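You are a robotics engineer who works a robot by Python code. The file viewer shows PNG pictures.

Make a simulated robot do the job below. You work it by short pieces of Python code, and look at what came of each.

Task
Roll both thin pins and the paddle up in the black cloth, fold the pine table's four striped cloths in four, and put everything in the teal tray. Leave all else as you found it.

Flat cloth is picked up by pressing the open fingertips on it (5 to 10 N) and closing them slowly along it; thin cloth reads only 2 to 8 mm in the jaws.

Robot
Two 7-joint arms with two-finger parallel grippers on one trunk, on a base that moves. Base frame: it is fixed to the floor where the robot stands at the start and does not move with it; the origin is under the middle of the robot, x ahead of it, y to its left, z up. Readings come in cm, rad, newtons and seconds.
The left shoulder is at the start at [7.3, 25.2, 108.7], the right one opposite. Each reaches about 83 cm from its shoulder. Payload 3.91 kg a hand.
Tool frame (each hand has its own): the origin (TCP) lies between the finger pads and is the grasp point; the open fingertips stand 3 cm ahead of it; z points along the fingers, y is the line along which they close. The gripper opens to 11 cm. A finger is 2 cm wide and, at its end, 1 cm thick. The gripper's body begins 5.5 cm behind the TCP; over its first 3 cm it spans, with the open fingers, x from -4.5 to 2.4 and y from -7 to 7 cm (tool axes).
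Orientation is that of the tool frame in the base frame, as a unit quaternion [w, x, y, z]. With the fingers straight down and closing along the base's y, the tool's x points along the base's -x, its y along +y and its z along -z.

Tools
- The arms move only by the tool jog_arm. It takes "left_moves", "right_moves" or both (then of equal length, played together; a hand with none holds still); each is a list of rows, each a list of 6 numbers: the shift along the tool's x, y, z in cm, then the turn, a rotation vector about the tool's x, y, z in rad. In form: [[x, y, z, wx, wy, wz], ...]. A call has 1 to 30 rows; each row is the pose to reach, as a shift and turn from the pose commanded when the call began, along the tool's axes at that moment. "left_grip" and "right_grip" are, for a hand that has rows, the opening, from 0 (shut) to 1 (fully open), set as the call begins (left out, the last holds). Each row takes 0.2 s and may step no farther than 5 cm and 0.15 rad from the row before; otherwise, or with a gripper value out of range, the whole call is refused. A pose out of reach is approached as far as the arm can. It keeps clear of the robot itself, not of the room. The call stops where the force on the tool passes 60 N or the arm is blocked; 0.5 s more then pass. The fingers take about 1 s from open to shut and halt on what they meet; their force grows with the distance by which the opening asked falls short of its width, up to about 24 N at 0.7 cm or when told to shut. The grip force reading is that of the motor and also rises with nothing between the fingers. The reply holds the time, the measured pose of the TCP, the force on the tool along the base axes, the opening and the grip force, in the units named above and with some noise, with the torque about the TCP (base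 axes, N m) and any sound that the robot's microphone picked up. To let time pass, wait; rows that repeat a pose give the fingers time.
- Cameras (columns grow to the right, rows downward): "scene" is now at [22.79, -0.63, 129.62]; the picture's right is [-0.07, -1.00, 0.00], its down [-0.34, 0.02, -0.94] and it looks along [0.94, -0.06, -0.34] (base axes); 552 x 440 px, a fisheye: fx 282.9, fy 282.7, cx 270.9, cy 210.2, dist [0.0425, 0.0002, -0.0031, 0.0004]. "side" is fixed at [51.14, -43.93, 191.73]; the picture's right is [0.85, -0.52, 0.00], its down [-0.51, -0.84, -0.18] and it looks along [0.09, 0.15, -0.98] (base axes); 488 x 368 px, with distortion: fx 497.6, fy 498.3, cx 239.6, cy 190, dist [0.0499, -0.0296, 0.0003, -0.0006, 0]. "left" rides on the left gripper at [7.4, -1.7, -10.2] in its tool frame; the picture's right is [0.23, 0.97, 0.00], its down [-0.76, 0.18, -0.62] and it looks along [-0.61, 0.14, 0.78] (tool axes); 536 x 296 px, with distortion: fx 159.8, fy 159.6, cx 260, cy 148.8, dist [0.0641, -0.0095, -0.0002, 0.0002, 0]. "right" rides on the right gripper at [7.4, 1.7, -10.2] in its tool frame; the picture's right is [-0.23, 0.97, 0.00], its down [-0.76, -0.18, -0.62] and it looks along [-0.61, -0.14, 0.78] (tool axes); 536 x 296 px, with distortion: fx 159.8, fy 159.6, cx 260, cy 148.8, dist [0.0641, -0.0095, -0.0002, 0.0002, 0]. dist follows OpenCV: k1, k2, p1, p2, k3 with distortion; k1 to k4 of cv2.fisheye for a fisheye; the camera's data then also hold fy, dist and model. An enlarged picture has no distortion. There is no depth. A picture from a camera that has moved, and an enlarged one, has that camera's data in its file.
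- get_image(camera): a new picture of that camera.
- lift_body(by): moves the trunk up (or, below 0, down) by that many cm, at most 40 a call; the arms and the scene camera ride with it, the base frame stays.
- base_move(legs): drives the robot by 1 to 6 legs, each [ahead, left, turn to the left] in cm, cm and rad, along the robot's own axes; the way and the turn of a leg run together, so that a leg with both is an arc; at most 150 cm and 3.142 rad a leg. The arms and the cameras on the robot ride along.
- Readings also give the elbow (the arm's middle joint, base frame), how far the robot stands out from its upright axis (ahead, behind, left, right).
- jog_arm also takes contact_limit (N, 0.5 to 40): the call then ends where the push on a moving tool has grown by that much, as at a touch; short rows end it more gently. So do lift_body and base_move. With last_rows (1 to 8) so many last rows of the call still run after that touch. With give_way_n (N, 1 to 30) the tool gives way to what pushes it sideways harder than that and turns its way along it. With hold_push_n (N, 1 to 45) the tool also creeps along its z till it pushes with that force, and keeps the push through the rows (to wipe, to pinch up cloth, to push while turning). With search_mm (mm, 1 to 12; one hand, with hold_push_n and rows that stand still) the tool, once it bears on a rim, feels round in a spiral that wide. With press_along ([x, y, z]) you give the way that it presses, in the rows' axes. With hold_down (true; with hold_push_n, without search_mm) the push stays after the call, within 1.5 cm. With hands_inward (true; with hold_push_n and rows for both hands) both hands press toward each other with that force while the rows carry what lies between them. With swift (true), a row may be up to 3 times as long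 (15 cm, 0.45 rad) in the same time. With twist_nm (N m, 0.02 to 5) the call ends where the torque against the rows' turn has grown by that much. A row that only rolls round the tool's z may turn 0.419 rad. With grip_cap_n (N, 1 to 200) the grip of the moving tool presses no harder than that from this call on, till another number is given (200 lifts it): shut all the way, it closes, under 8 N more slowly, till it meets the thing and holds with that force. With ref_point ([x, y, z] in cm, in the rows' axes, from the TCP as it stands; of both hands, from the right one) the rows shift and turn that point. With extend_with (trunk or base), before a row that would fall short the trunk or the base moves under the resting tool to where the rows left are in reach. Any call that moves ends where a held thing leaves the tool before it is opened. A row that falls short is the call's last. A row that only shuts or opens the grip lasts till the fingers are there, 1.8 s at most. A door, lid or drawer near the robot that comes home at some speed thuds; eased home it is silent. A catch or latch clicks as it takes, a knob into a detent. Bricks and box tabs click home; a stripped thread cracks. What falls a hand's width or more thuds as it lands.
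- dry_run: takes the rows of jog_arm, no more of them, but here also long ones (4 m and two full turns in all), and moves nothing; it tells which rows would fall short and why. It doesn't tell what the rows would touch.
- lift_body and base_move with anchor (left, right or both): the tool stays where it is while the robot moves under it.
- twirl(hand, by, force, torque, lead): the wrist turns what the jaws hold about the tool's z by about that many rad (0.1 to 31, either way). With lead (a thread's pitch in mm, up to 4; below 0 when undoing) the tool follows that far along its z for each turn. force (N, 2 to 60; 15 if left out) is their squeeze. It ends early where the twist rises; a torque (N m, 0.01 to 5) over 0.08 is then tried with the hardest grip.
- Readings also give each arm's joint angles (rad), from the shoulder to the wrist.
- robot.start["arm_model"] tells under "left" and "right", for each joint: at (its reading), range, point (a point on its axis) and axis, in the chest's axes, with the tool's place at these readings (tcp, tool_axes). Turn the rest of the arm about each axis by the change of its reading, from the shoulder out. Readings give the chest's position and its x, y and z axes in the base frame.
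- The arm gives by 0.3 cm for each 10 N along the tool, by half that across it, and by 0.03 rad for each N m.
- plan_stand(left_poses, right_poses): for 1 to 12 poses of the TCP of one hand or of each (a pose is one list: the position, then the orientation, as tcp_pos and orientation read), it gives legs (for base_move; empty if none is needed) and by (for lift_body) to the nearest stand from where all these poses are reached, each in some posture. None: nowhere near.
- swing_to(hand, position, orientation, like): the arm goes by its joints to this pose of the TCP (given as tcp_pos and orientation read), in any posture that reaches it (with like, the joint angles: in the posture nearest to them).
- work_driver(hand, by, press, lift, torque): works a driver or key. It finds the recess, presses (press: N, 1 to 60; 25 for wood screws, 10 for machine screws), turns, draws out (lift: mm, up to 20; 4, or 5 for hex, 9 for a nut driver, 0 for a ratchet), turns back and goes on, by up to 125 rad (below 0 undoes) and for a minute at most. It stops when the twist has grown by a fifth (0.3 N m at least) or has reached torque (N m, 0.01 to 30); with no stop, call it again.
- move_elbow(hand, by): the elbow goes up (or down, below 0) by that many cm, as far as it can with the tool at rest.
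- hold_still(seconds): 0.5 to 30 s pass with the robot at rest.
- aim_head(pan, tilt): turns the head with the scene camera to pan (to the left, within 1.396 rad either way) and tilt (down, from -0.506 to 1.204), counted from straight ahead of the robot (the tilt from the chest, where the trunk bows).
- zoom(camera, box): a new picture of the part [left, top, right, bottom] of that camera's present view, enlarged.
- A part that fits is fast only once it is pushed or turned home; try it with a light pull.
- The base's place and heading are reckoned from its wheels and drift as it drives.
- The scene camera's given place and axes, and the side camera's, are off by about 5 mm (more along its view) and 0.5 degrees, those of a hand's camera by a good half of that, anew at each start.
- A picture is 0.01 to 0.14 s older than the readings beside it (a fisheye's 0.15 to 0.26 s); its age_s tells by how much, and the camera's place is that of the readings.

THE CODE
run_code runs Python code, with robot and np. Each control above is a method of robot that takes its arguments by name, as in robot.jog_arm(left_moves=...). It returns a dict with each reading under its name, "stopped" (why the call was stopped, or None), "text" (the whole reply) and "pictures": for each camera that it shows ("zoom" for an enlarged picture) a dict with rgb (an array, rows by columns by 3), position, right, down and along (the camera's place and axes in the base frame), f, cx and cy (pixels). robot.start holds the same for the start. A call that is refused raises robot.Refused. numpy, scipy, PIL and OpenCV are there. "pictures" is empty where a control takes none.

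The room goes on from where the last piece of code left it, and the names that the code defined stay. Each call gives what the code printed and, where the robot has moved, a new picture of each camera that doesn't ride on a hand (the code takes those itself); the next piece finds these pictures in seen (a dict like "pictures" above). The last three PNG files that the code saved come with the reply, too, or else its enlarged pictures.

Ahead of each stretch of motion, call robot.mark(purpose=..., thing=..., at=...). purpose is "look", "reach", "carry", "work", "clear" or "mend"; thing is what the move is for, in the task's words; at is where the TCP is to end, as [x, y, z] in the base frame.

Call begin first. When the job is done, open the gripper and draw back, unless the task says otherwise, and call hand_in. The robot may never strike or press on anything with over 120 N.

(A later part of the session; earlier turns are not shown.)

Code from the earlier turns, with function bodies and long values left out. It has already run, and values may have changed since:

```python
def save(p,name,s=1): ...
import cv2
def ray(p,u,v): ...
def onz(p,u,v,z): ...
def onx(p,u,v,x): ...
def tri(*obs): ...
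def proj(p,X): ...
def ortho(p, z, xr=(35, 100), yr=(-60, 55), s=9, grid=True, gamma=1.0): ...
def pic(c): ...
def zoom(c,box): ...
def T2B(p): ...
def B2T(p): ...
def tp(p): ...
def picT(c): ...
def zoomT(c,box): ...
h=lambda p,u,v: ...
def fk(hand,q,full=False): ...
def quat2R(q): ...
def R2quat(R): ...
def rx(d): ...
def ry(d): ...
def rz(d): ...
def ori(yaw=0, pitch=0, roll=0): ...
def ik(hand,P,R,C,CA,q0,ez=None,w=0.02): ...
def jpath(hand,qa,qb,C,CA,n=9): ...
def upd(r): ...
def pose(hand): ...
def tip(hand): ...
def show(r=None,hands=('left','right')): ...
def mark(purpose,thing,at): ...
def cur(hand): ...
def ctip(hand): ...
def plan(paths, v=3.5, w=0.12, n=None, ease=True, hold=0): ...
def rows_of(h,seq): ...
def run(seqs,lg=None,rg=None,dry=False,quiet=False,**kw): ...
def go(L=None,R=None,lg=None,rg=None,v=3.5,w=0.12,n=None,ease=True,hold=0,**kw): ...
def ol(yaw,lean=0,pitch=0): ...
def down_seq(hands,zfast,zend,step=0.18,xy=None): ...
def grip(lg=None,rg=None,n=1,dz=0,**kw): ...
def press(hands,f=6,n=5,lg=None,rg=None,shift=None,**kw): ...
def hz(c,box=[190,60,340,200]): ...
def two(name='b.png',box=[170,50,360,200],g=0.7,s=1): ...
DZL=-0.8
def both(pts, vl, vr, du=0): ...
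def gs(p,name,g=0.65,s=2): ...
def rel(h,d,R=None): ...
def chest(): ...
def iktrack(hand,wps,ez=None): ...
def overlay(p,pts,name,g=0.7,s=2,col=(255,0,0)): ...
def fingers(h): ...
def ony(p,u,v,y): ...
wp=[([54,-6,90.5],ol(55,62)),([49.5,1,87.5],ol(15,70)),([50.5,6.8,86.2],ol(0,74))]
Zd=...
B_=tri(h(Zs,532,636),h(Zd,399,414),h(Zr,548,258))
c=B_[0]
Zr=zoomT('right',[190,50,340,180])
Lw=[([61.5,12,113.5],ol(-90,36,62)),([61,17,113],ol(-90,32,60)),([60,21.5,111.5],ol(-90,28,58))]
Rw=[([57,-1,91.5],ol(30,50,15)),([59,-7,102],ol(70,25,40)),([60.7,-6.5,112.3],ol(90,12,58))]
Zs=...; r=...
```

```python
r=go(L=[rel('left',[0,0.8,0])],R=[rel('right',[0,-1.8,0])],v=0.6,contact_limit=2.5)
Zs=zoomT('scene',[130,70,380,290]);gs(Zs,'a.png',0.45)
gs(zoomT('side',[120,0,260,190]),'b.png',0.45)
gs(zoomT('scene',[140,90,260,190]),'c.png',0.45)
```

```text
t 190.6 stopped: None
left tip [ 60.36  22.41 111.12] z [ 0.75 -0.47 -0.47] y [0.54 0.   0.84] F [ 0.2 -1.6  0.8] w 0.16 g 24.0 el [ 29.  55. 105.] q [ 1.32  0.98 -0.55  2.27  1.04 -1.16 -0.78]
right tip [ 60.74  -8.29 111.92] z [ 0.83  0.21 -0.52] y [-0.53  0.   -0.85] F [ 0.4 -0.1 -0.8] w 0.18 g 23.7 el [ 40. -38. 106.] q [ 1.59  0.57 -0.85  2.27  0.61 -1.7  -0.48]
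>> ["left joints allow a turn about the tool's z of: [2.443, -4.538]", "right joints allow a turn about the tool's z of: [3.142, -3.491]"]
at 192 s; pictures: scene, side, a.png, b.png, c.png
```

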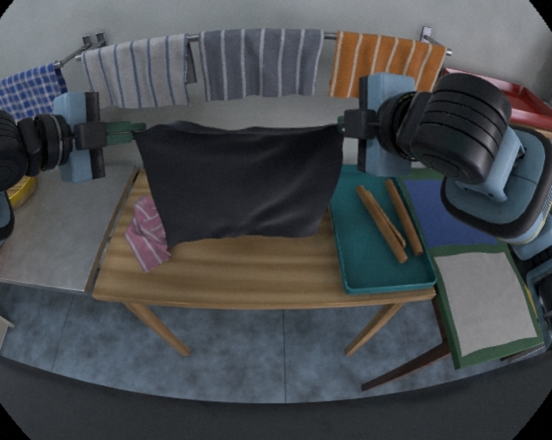

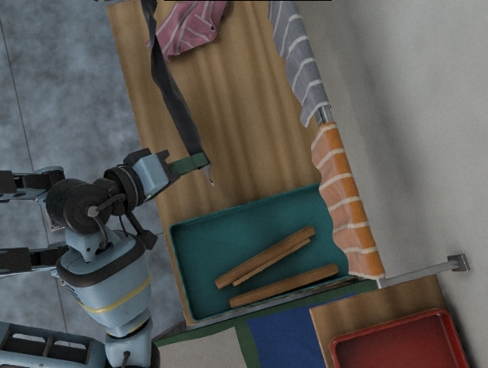

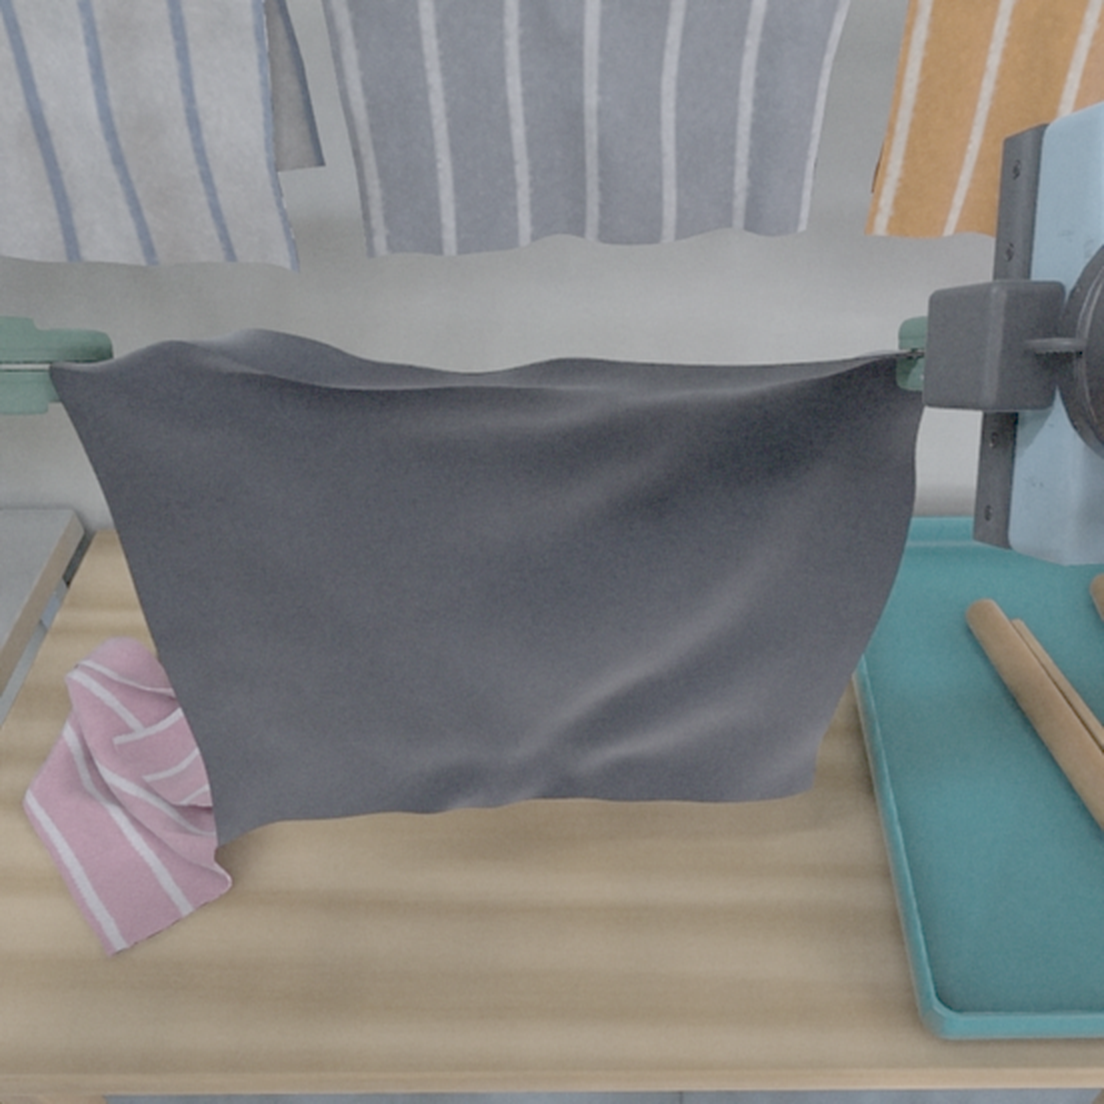

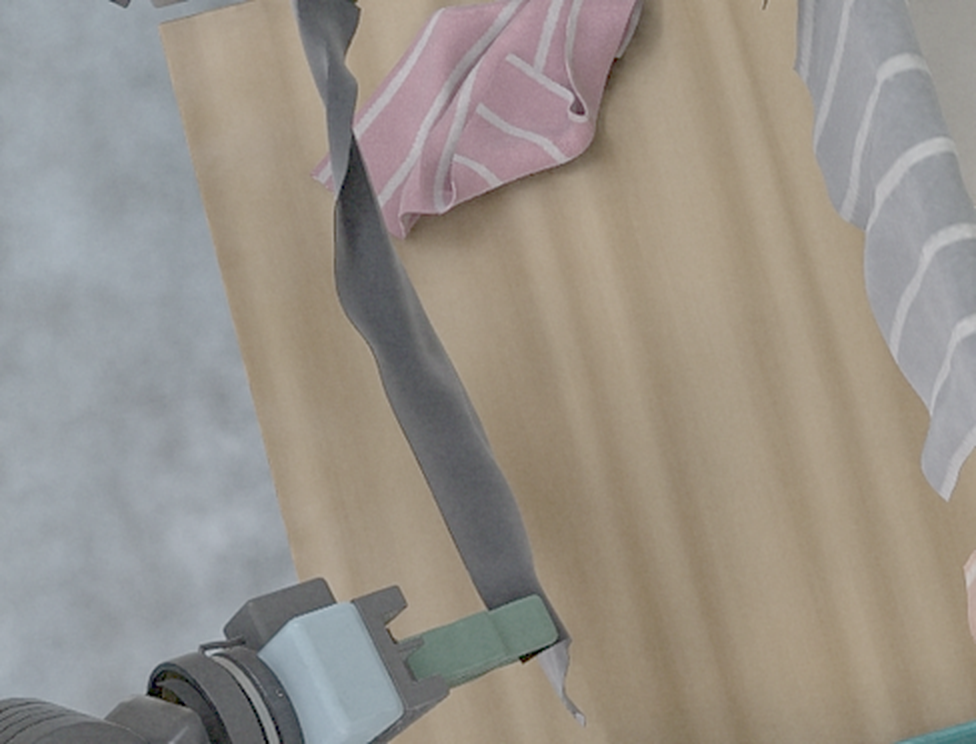

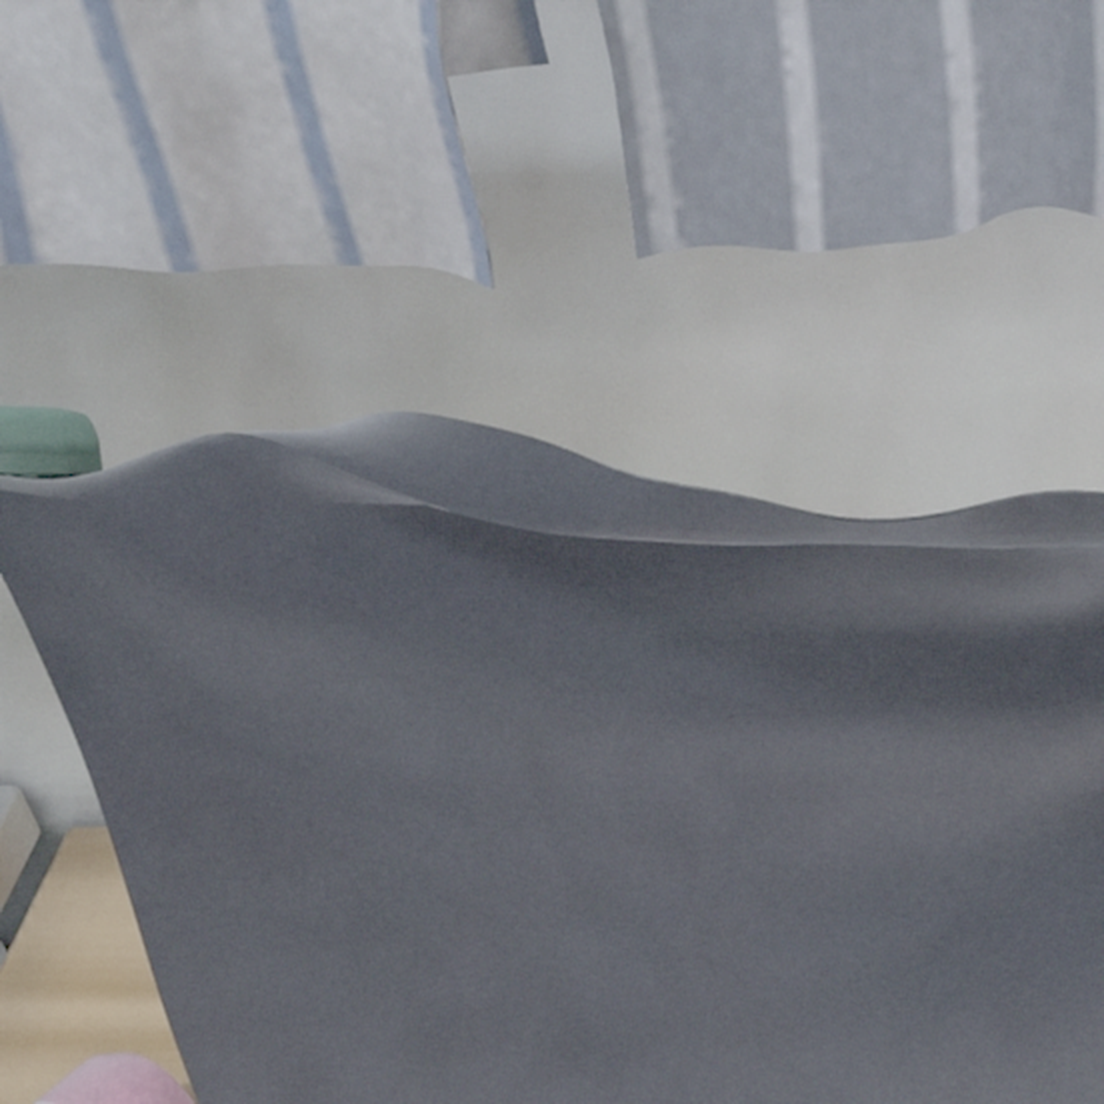

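```python
def pair(pts,vl,vr,ll,lr,du=-0.5,dz=DZL+0.3):
    return dict(L=[([u+du,vl,z+dz],ol(-90,ll,p)) for u,z,p in pts],R=[([u,vr,z],ol(90,lr,p)) for u,z,p in pts])
mark('mend','black cloth',[69,-8.5,84])
b=pair([(52,110.5,25),(45.5,106.5,8),(46.5,101.5,6),(54,98,8),(63,90,8),(70,81.5,8)],22.4,-8.2,28,14)
r=go(**b,dry=True)
if 'short' not in r['text']:
    r=go(**b,v=2.2)
    Zs=zoomT('scene',[150,140,370,330]);gs(Zs,'a.png',0.45)
    Zd=zoomT('side',[100,40,310,230]);save(ortho(Zd,78.2,(38,80),(-14,28),20,gamma=0.5),'b.png')
```

```text
every row is in reach
t 197.5 stopped: None
left tip [69.56 22.5  80.49] z [ 0.12 -0.46 -0.88] y [0.99 0.   0.13] F [-0.1 -0.7  0.3] w 0.16 g 23.3 el [38. 42. 99.] q [ 1.36  0.51 -0.84  1.14  1.32 -1.35 -1.23]
right tip [69.92 -8.23 81.08] z [ 0.13  0.24 -0.96] y [-0.99 -0.   -0.14] F [ 0.4  0.  -0.6] w 0.18 g 24.4 el [ 42. -32. 104.] q [ 1.57  0.36 -1.22  1.15  1.23 -1.31 -0.89]
>> ["left joints allow a turn about the tool's z of: [1.745, -4.363]", "right joints allow a turn about the tool's z of: [4.538, -2.094]"]
at 198 s; pictures: scene, side, a.png, b.png
```

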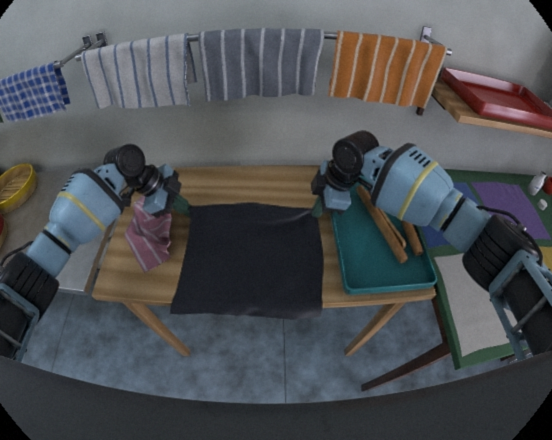

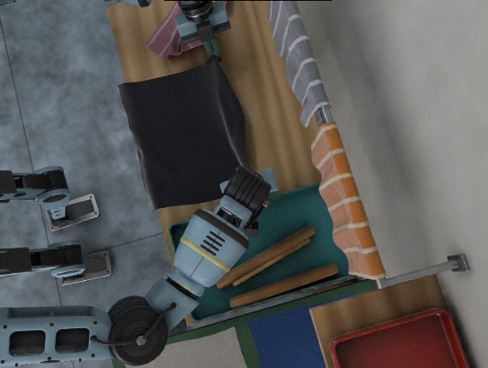

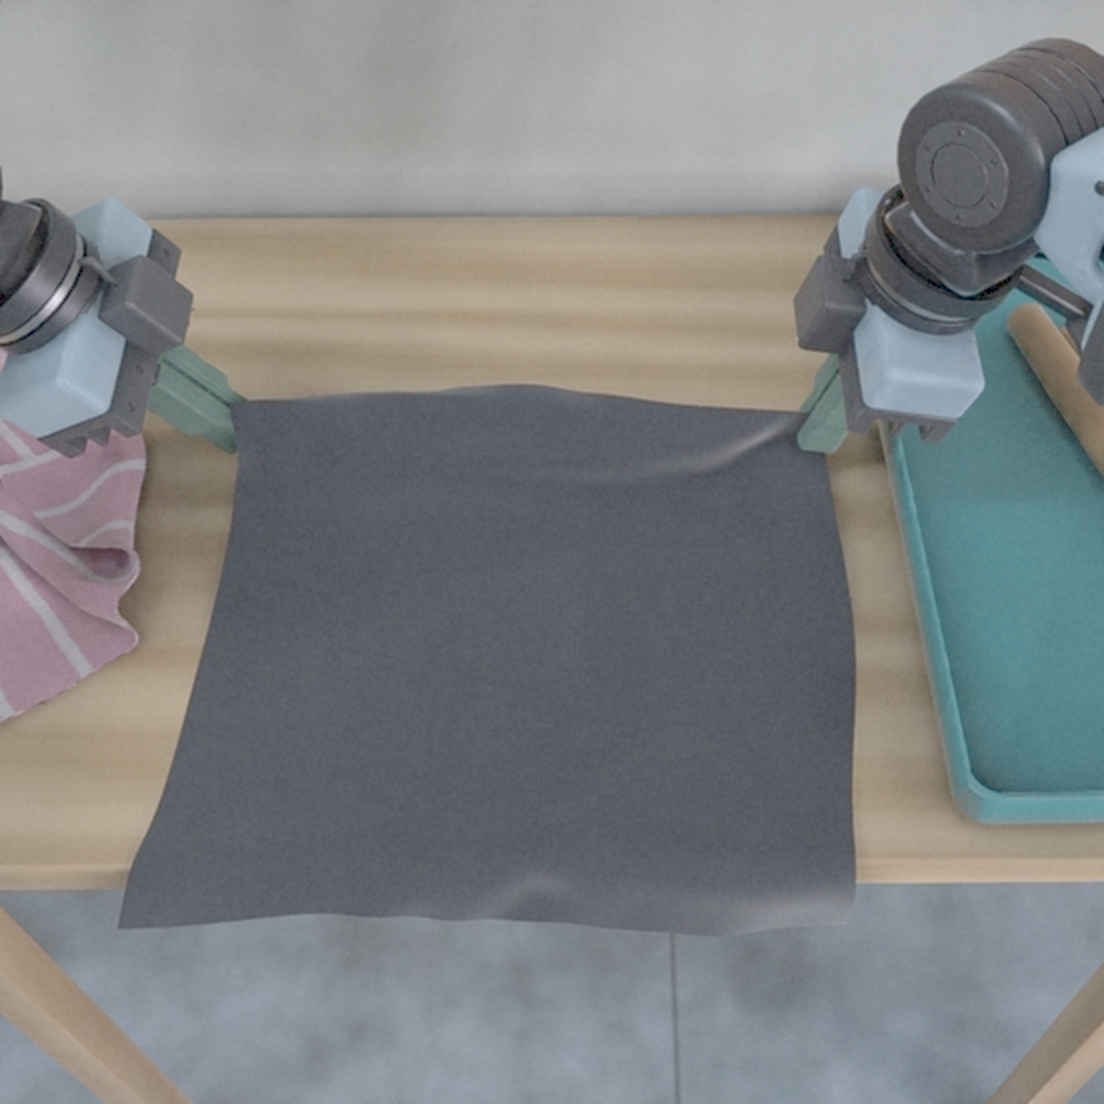

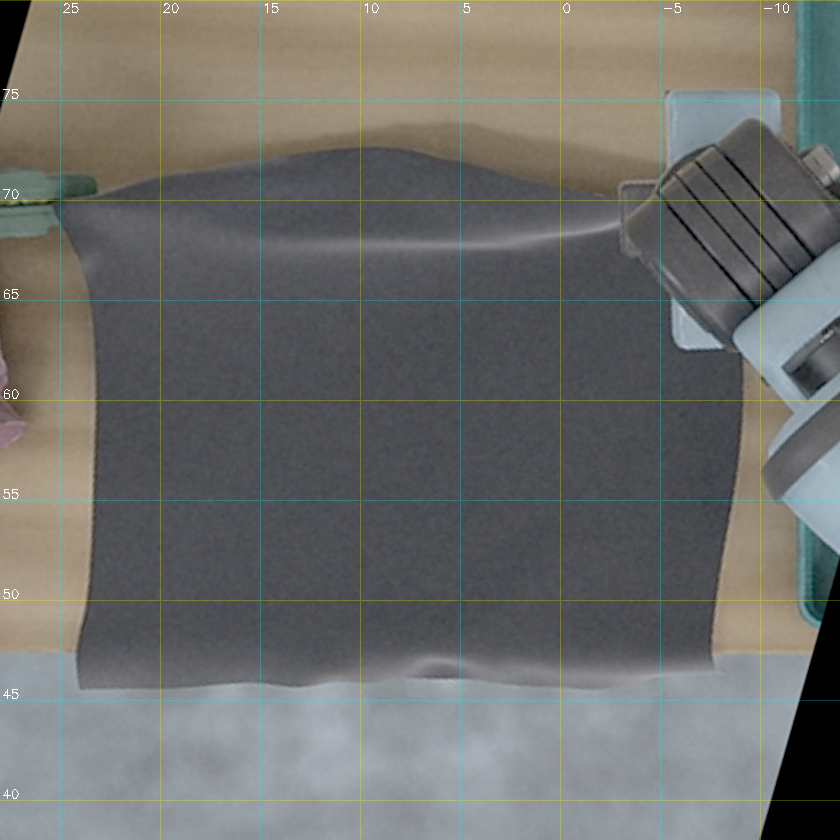

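```python
b=dict(L=[([72.3,22.3,79.6],ol(-90,28,8))],R=[([73.5,-8.0,80.0],ol(90,14,8))])
r=go(**b,v=1.0)
mark('mend','thin pin',[66,-14,92])
r=go(R=[([73.3,-8.2,81],ol(90,14,8)),([72,-9.5,86],ol(85,14,6)),([64,-8,92],ol(60,12))],rg=3.4,v=2.5)
Zs=zoomT('scene',[150,140,370,330]);gs(Zs,'a.png',0.45)
Zt=zoomT('scene',[320,155,450,300]);Zd=zoomT('side',[160,180,370,330])
save(np.hstack([ortho(Zt,79.9,(48,88),(-37,-10),20,gamma=0.6),ortho(Zd,79.9,(48,88),(-37,-10),20,gamma=0.6)]),'b.png')
gs(picT('right'),'c.png')
```

```text
t 199.7 stopped: None
left tip [72.38 22.46 79.08] z [ 0.11 -0.47 -0.88] y [0.99 0.   0.13] F [-0.1 -0.8  0.5] w 0.16 g 24.0 el [ 40.  39. 100.] q [ 1.43  0.41 -0.84  0.9   1.32 -1.32 -1.36]
right tip [73.45 -8.   79.65] z [ 0.13  0.24 -0.96] y [-0.99 -0.   -0.14] F [ 0.2 -0.  -0.5] w 0.18 g 24.7 el [ 43. -27. 104.] q [ 1.6   0.23 -1.2   0.85  1.25 -1.27 -1.05]
>> ["left joints allow a turn about the tool's z of: [1.571, -4.363]", "right joints allow a turn about the tool's z of: [4.189, -1.92]"]
t 202.0 stopped: None
right tip [63.95 -8.11 91.59] z [ 0.11  0.18 -0.98] y [-0.87  0.5  -0.  ] F [ 0.7 -0.1 -0.4] w 3.38 g 0.0 el [ 42. -35. 107.] q [ 1.66  0.47 -1.15  1.53  1.27 -1.6  -0.09]
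>> ["right joints allow a turn about the tool's z of: [3.316, -2.967]"]
at 202 s; pictures: scene, side, a.png, b.png, c.png
```

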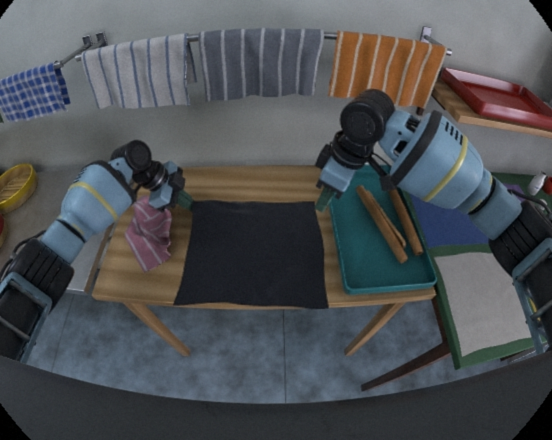

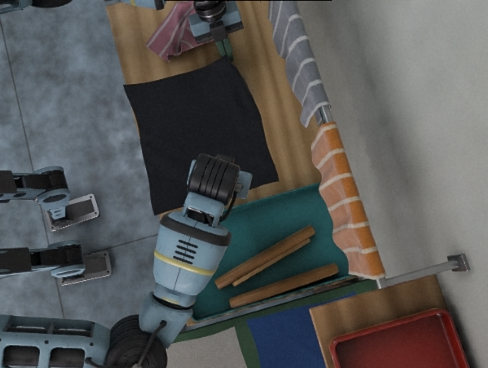

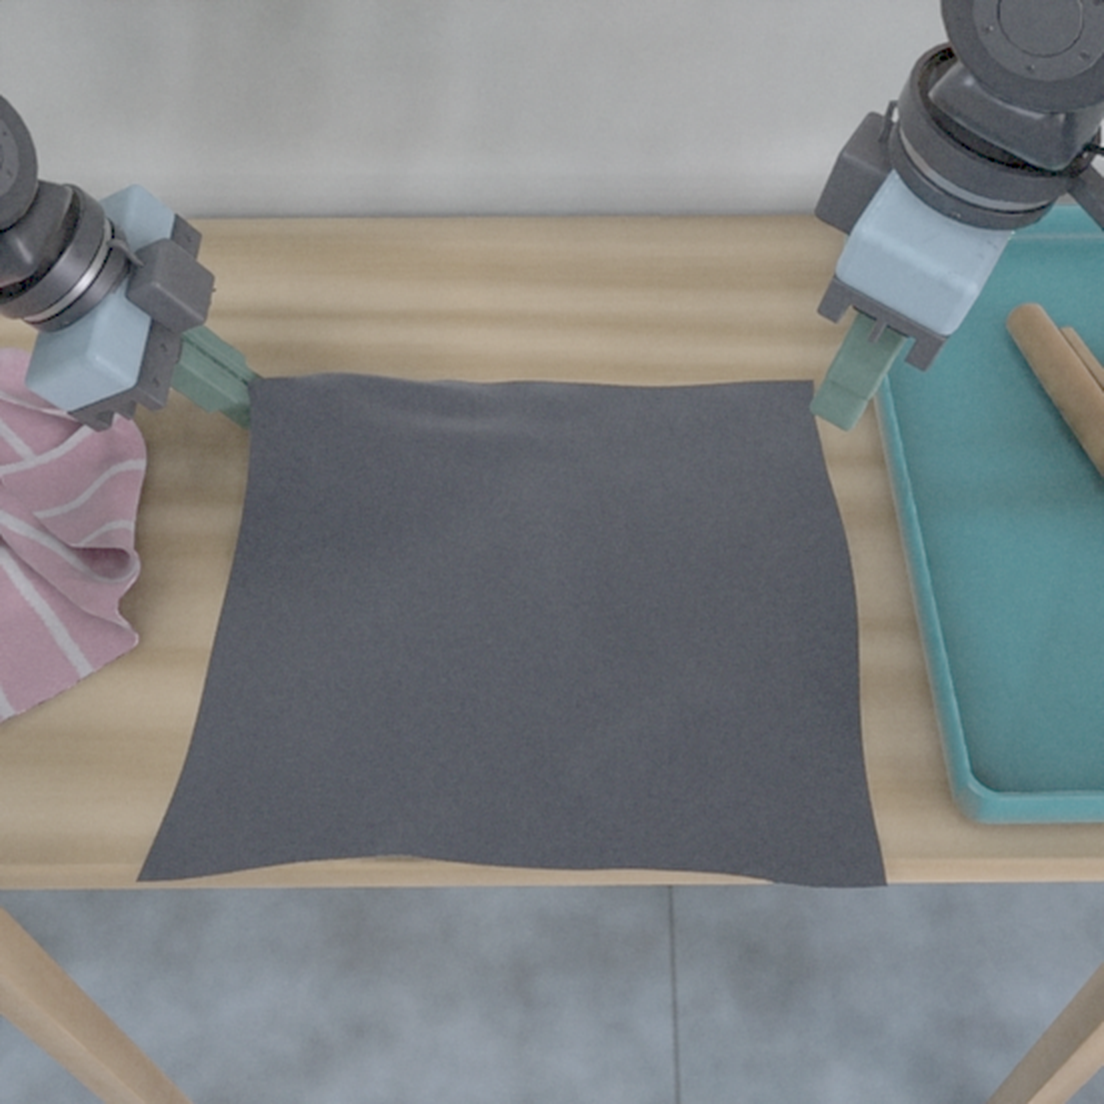

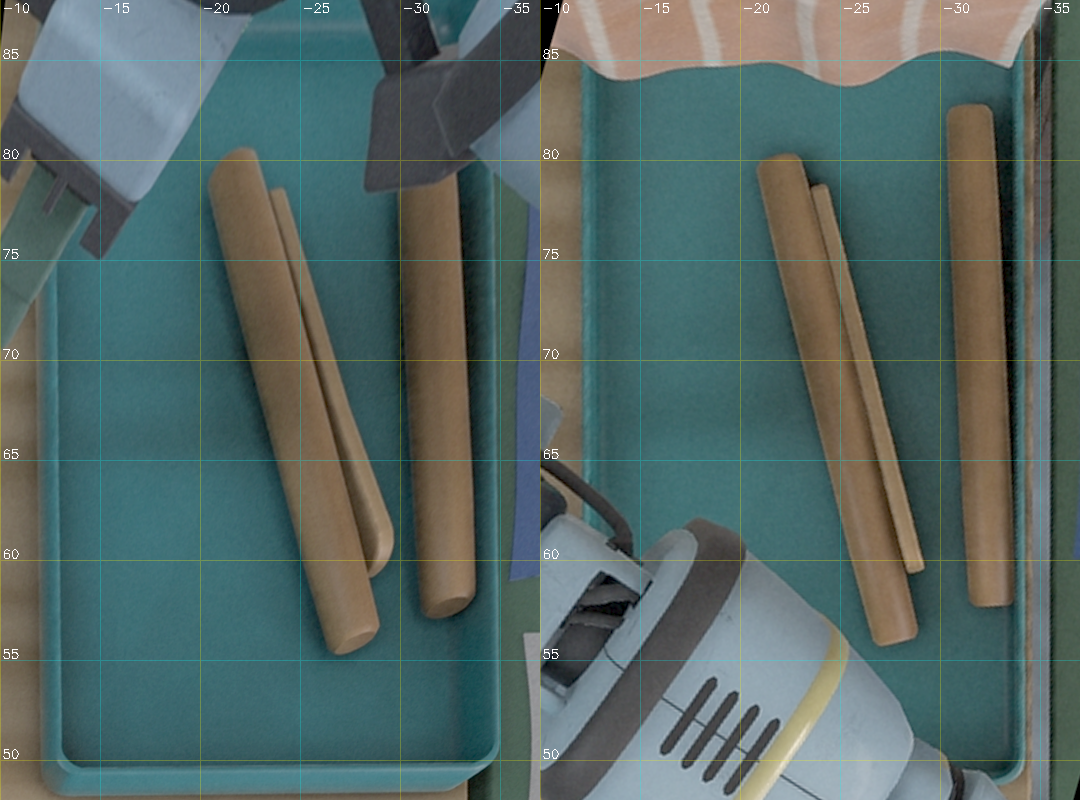

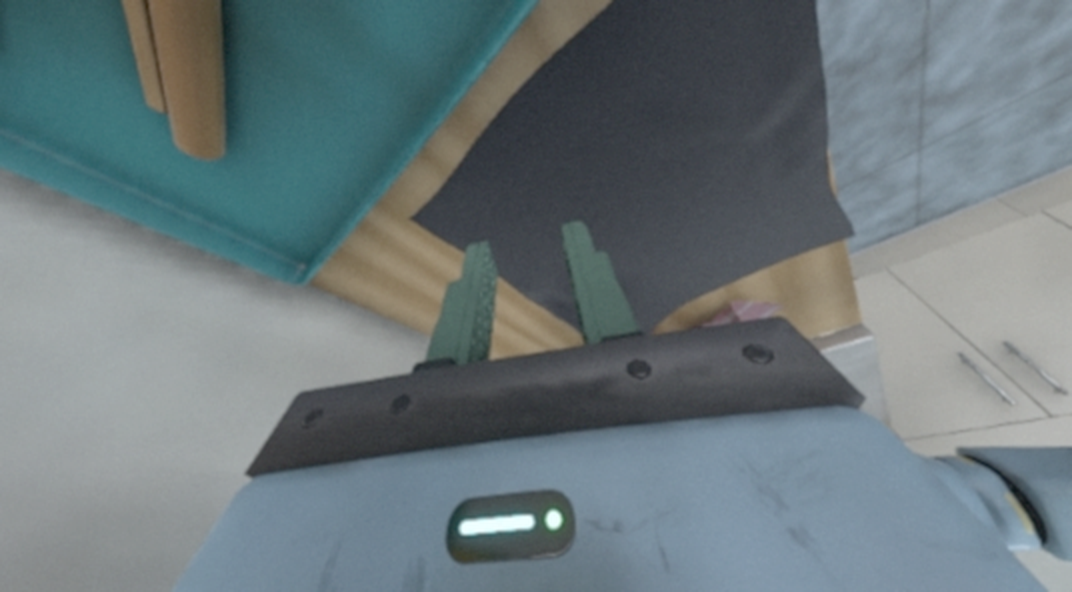

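```python
import inspect
show()
```

```text
left tip [72.39 22.43 79.1 ] z [ 0.11 -0.47 -0.88] y [0.99 0.   0.13] F [-0.1 -0.8  0.4] w 0.16 g 23.6 el [ 40.  39. 100.] q [ 1.42  0.41 -0.84  0.9   1.32 -1.32 -1.36]
right tip [63.95 -8.11 91.59] z [ 0.11  0.18 -0.98] y [-0.87  0.5  -0.  ] F [ 0.7 -0.1 -0.4] w 3.38 g 0.0 el [ 42. -35. 107.] q [ 1.66  0.47 -1.15  1.53  1.27 -1.6  -0.09]
at 202 s; pictures: none, as the robot has not moved
```

```python
ps=picT('side');pc=picT('scene');pr=picT('right')
gs(ps,'a.png',0.7,2);gs(pc,'b.png',0.7,2);gs(pr,'c.png',0.7,2)
```

```text
at 202 s; pictures: a.png, b.png, c.png
```

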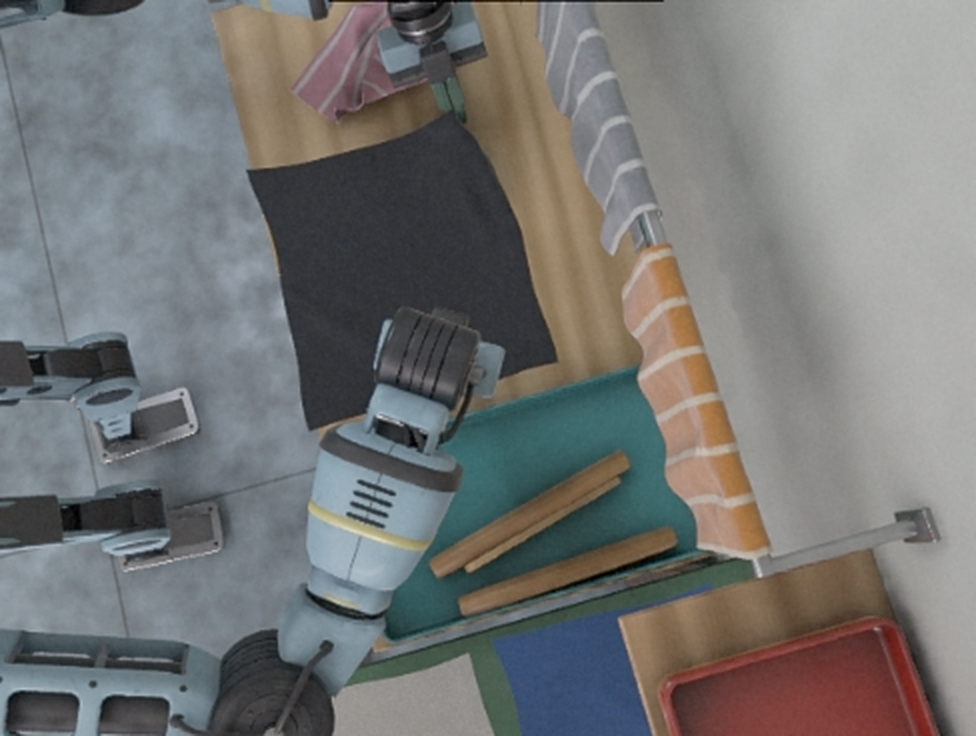

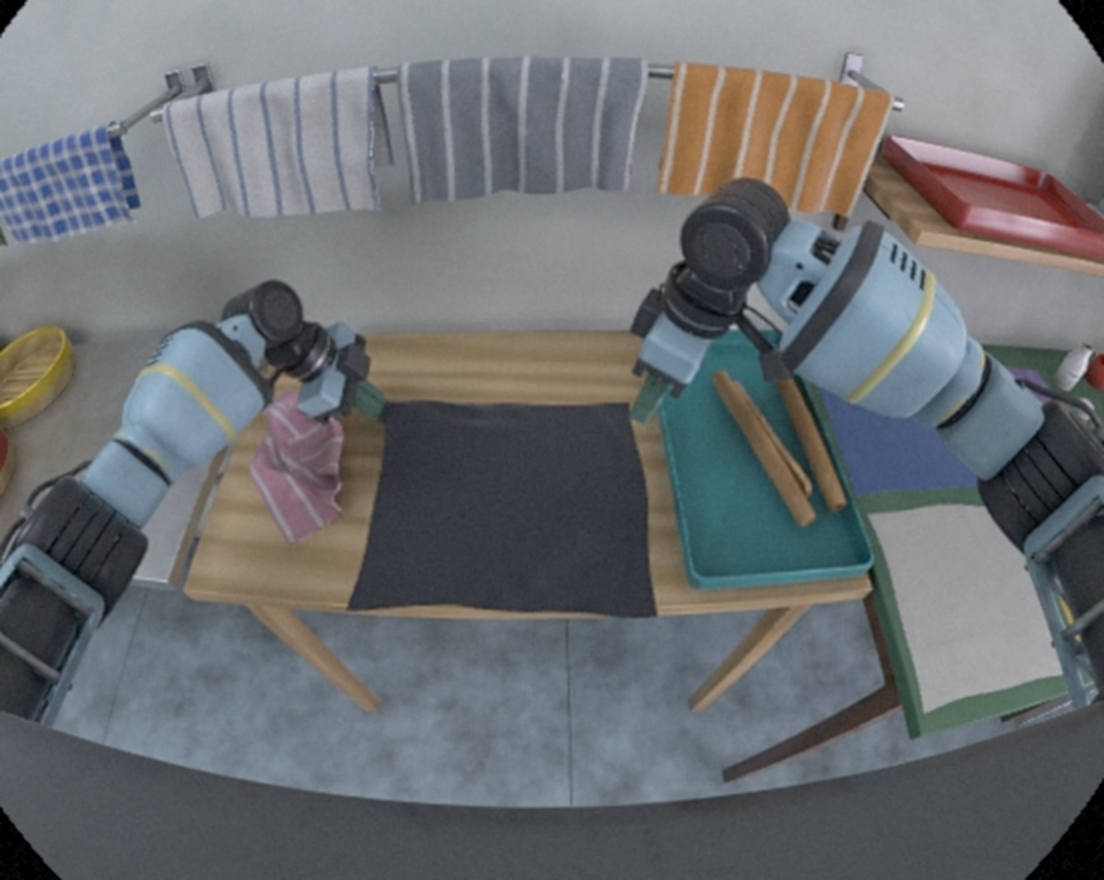

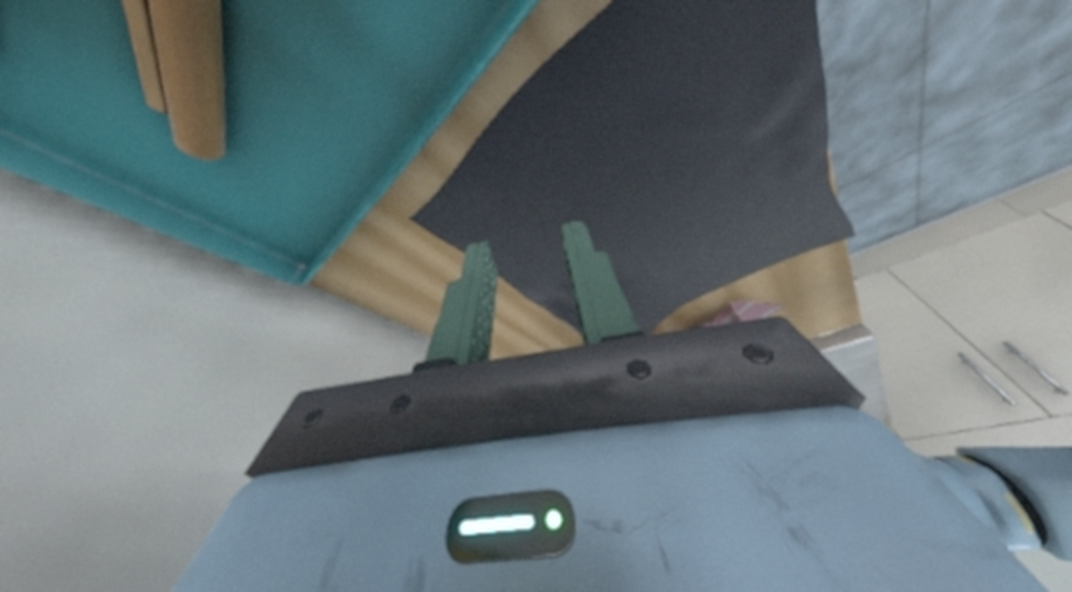

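```python
z1=zoomT('side',[190,200,380,340]);z2=zoomT('scene',[320,160,450,300])
a=ortho(z1,79.9,(48,90),(-38,-10),20,gamma=0.75);b=ortho(z2,79.9,(48,90),(-38,-10),20,gamma=0.75)
save(np.hstack([a,b]),'a.png')
save(ortho(ps,78.2,(42,85),(-15,35),16,gamma=0.6),'b.png')
save(np.hstack([cv2.resize(z1['rgb'],(760,560)),cv2.resize(z2['rgb'],(520,560))]),'c.png')
```

```text
at 202 s; pictures: a.png, b.png, c.png
```

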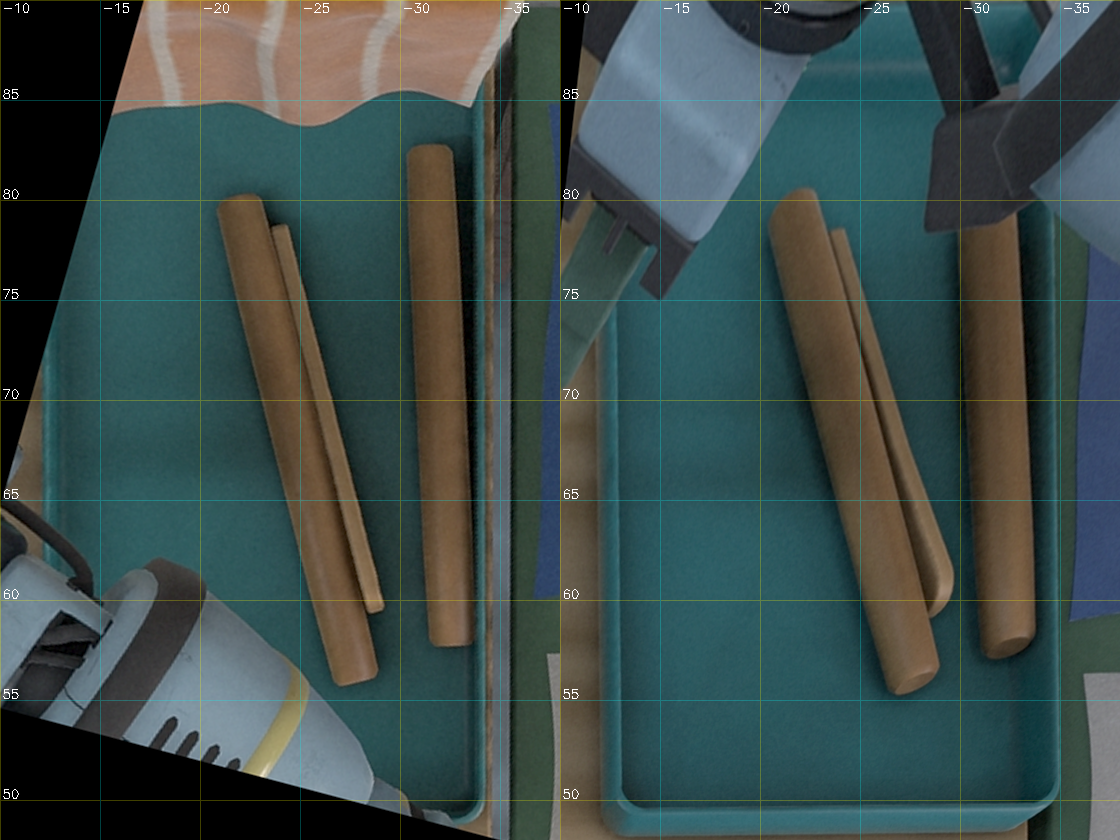

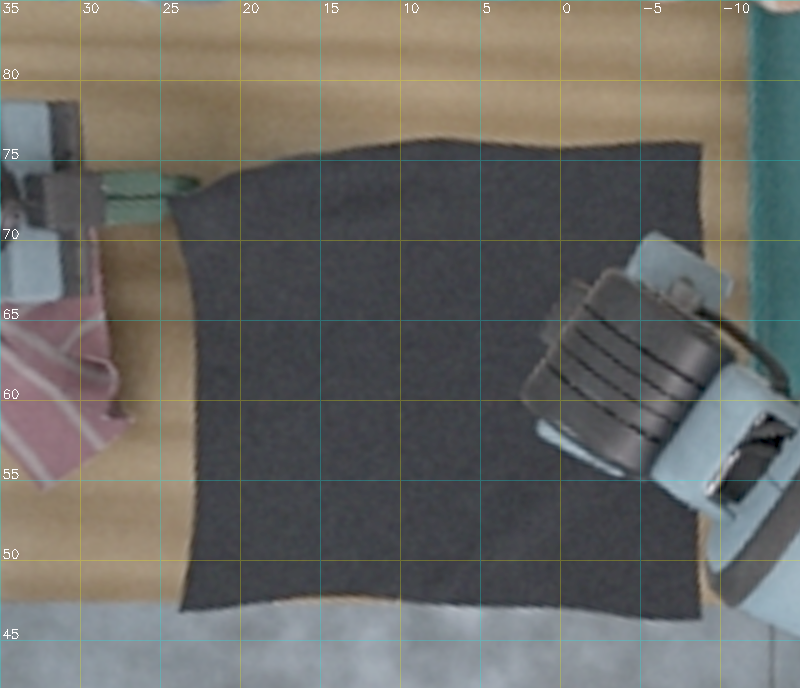

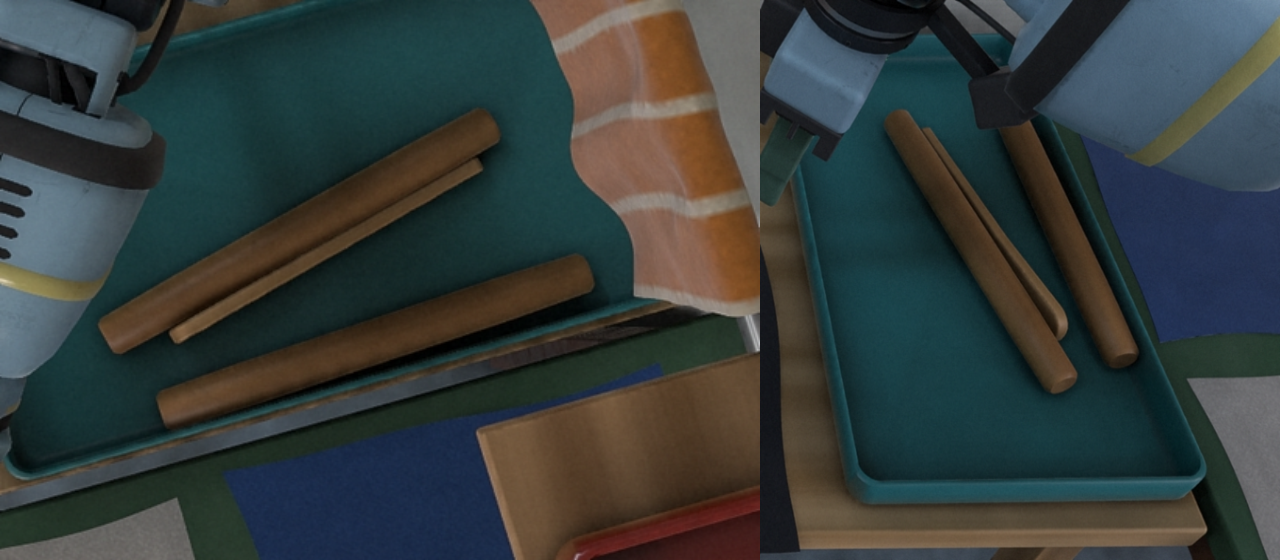

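```python
mark('reach','thin pin',[69,-30.8,82])
r=go(R=[([66,-22,89],ol(25,17)),([69.3,-30.8,84],ol(2,20))],rg=3.6)
pr=picT('right');zr=zoomT('right',[190,40,340,180]);zs=zoomT('side',[230,240,350,330]);zc=zoomT('scene',[350,170,450,270])
gs(zr,'a.png',0.7,2);gs(zs,'b.png',0.7,2);gs(zc,'c.png',0.7,1.5)
```

```text
t 204.6 stopped: None
right tip [ 69.24 -30.87  83.65] z [ 0.34  0.01 -0.94] y [-0.04  1.   -0.  ] F [ 0.3 -0.  -0.6] w 3.68 g 0.1 el [ 34. -45. 104.] q [ 1.44  0.81 -1.05  1.47  1.01 -1.32  0.53]
>> ["right joints allow a turn about the tool's z of: [3.665, -3.665]"]
at 205 s; pictures: scene, side, a.png, b.png, c.png
```

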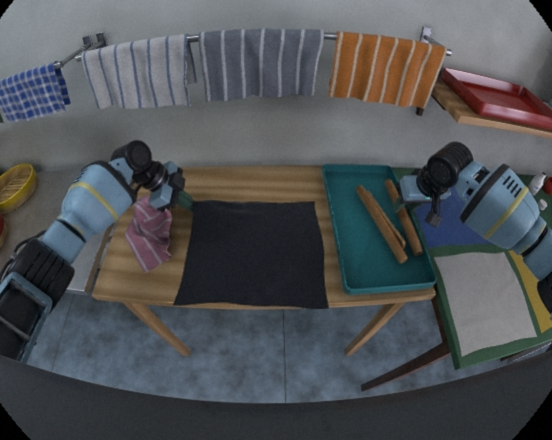

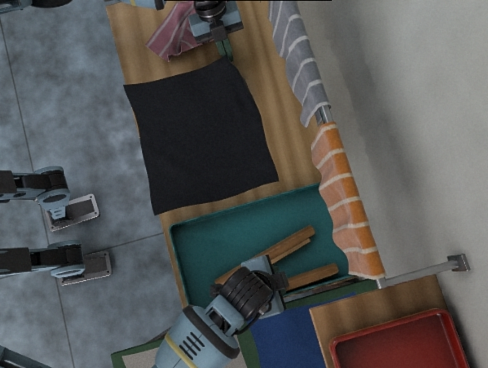

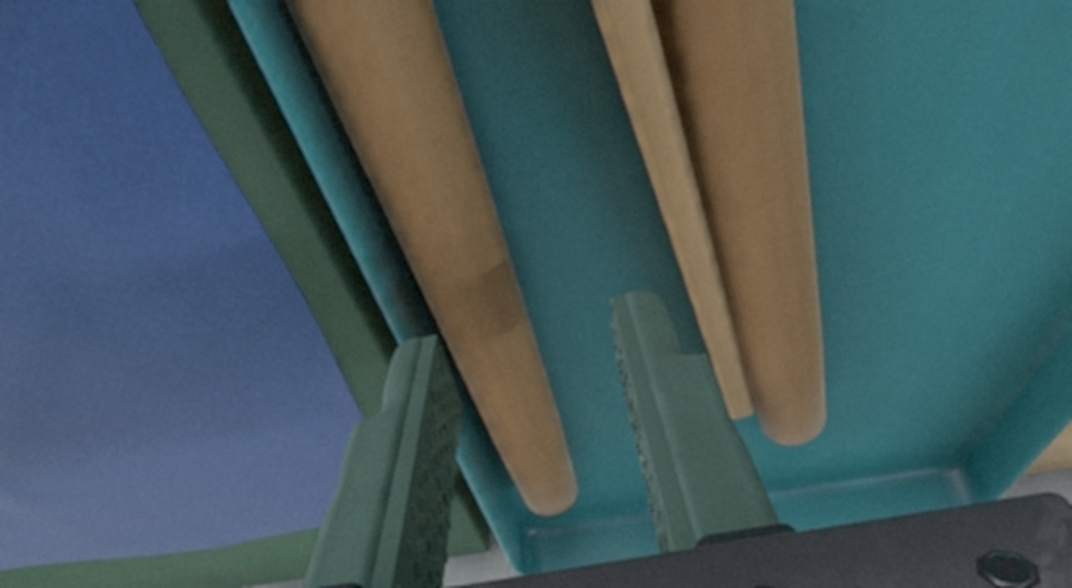

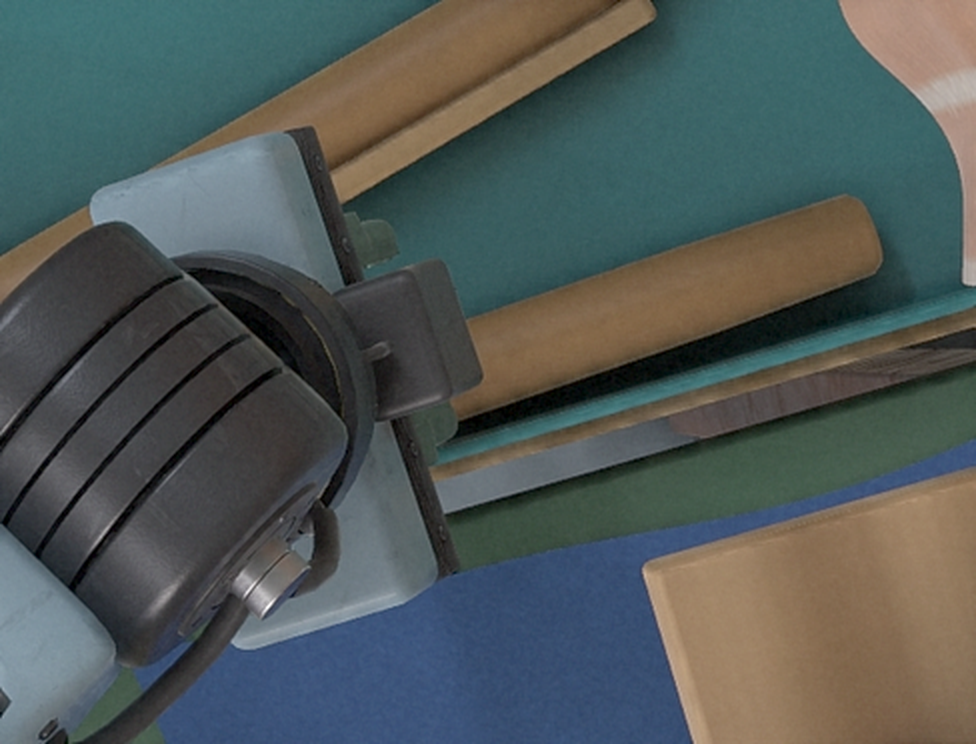

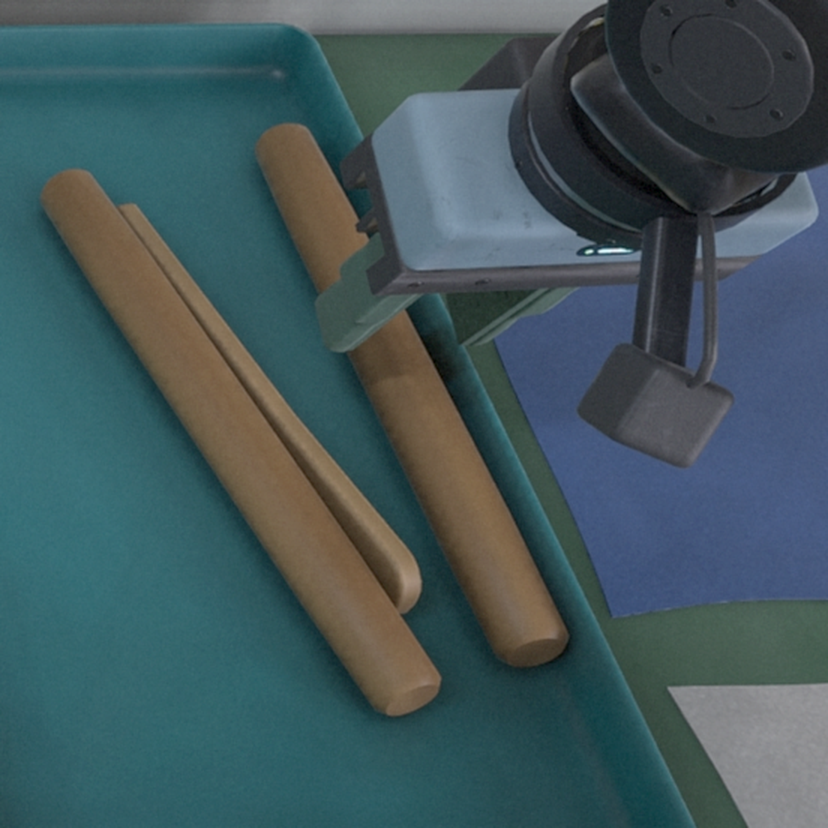

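```python
for nm,(x,y),z in [('rim out',(230,0),81),('rim out',(400,343),81),('rim out',(512,572),81),('rim in',(250,0),81),('rim in',(412,338),81),
  ('pinR',(287,0),79.9),('pinR',(440,337),79.9),('pinL',(435,0),79.9),('pinL',(528,320),79.9),('padR',(593,0),80.9),('padR',(706,350),80.4),
  ('fR outer',(400,343),83.4),('fR inner',(436,337),83.4),('fL inner',(612,298),83.4),('fL outer',(660,295),83.4)]:
    print(nm,onz(zr,x/2,y/2,z))
for nm,(x,y),z in [('rim in',(445,445),81),('rim out',(440,465),81),('pinR',(460,418),79.9),('pinL',(472,318),79.9),('fR outer',(445,442),84),('fL in',(385,260),84),('fL out',(375,222),84)]:
    print(nm,onz(zs,x/2,y/2,z))
```

```text
rim out [ 62.61 -34.22  81.  ]
rim out [ 71.38 -34.23  81.  ]
rim out [ 88.65 -34.33  81.  ]
rim in [ 62.67 -33.9   81.  ]
rim in [ 71.28 -33.86  81.  ]
pinR [ 63.24 -33.65  79.9 ]
pinR [ 72.63 -33.43  79.9 ]
pinL [ 63.81 -31.06  79.9 ]
pinL [ 72.59 -30.78  79.9 ]
padR [ 63.94 -28.3   80.9 ]
padR [ 74.77 -25.66  80.4 ]
fR outer [ 68.79 -33.34  83.4 ]
fR inner [ 68.81 -32.52  83.4 ]
fL inner [ 68.6  -28.62  83.4 ]
fL outer [ 68.78 -27.61  83.4 ]
rim in [ 69.79 -33.77  81.  ]
rim out [ 69.51 -34.23  81.  ]
pinR [ 70.47 -33.25  79.9 ]
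pinL [ 71.55 -30.79  79.9 ]
fR outer [ 69.57 -33.55  84.  ]
fL in [ 69.41 -28.65  84.  ]
fL out [ 69.44 -27.63  84.  ]
at 205 s; pictures: none, as the robot has not moved
```

```python
mark('reach','thin pin',[69.3,-31,81.8])
r=run(down_seq(['right'],81.9,80.7,0.12,xy={'right':[69.4,-31.0]}),contact_limit=2)
t0,R0=ctip('right');print(t0)
if r['stopped']:
    pts=[t0+d for d in np.array([[0,0.3,0.1],[0,0.65,0.18],[0,1.0,0.25],[0,0.9,0.6],[0,0.1,0.7]])]
    r=run({'right':[(p-3*R0[:,2],R0) for p in pts]})
zr=zoomT('right',[190,40,340,180]);zs=zoomT('side',[230,240,350,330])
gs(zr,'a.png',0.7,2);gs(zs,'b.png',0.7,2)
```

```text
t 207.1 stopped: stopped in row 10 (right hand): the force on the tool changed by as much as was asked; the commanded pose now lies on the row's line, as far along as the tool got
right tip [ 69.32 -31.03  81.25] z [ 0.34  0.01 -0.94] y [-0.04  1.   -0.  ] F [ 0.2 -0.4 -0.3] w 3.68 g 0.3 el [ 34. -44. 103.] q [ 1.4   0.8  -1.05  1.44  0.99 -1.27  0.52]
>> ["right joints allow a turn about the tool's z of: [3.665, -3.665]", "stopped in row 10 (right hand): the force on the tool changed by as much as was asked; the commanded pose now lies on the row's line, as far along as the tool got"]
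[ 69.32 -31.03  81.25]
t 208.5 stopped: None
right tip [ 69.36 -30.94  81.96] z [ 0.34  0.01 -0.94] y [-0.04  1.   -0.  ] F [ 0.3 -0.1 -0.7] w 3.68 g 0.0 el [ 34. -44. 103.] q [ 1.41  0.8  -1.05  1.45  0.99 -1.28  0.52]
>> ["right joints allow a turn about the tool's z of: [3.665, -3.665]"]
at 209 s; pictures: scene, side, a.png, b.png
```

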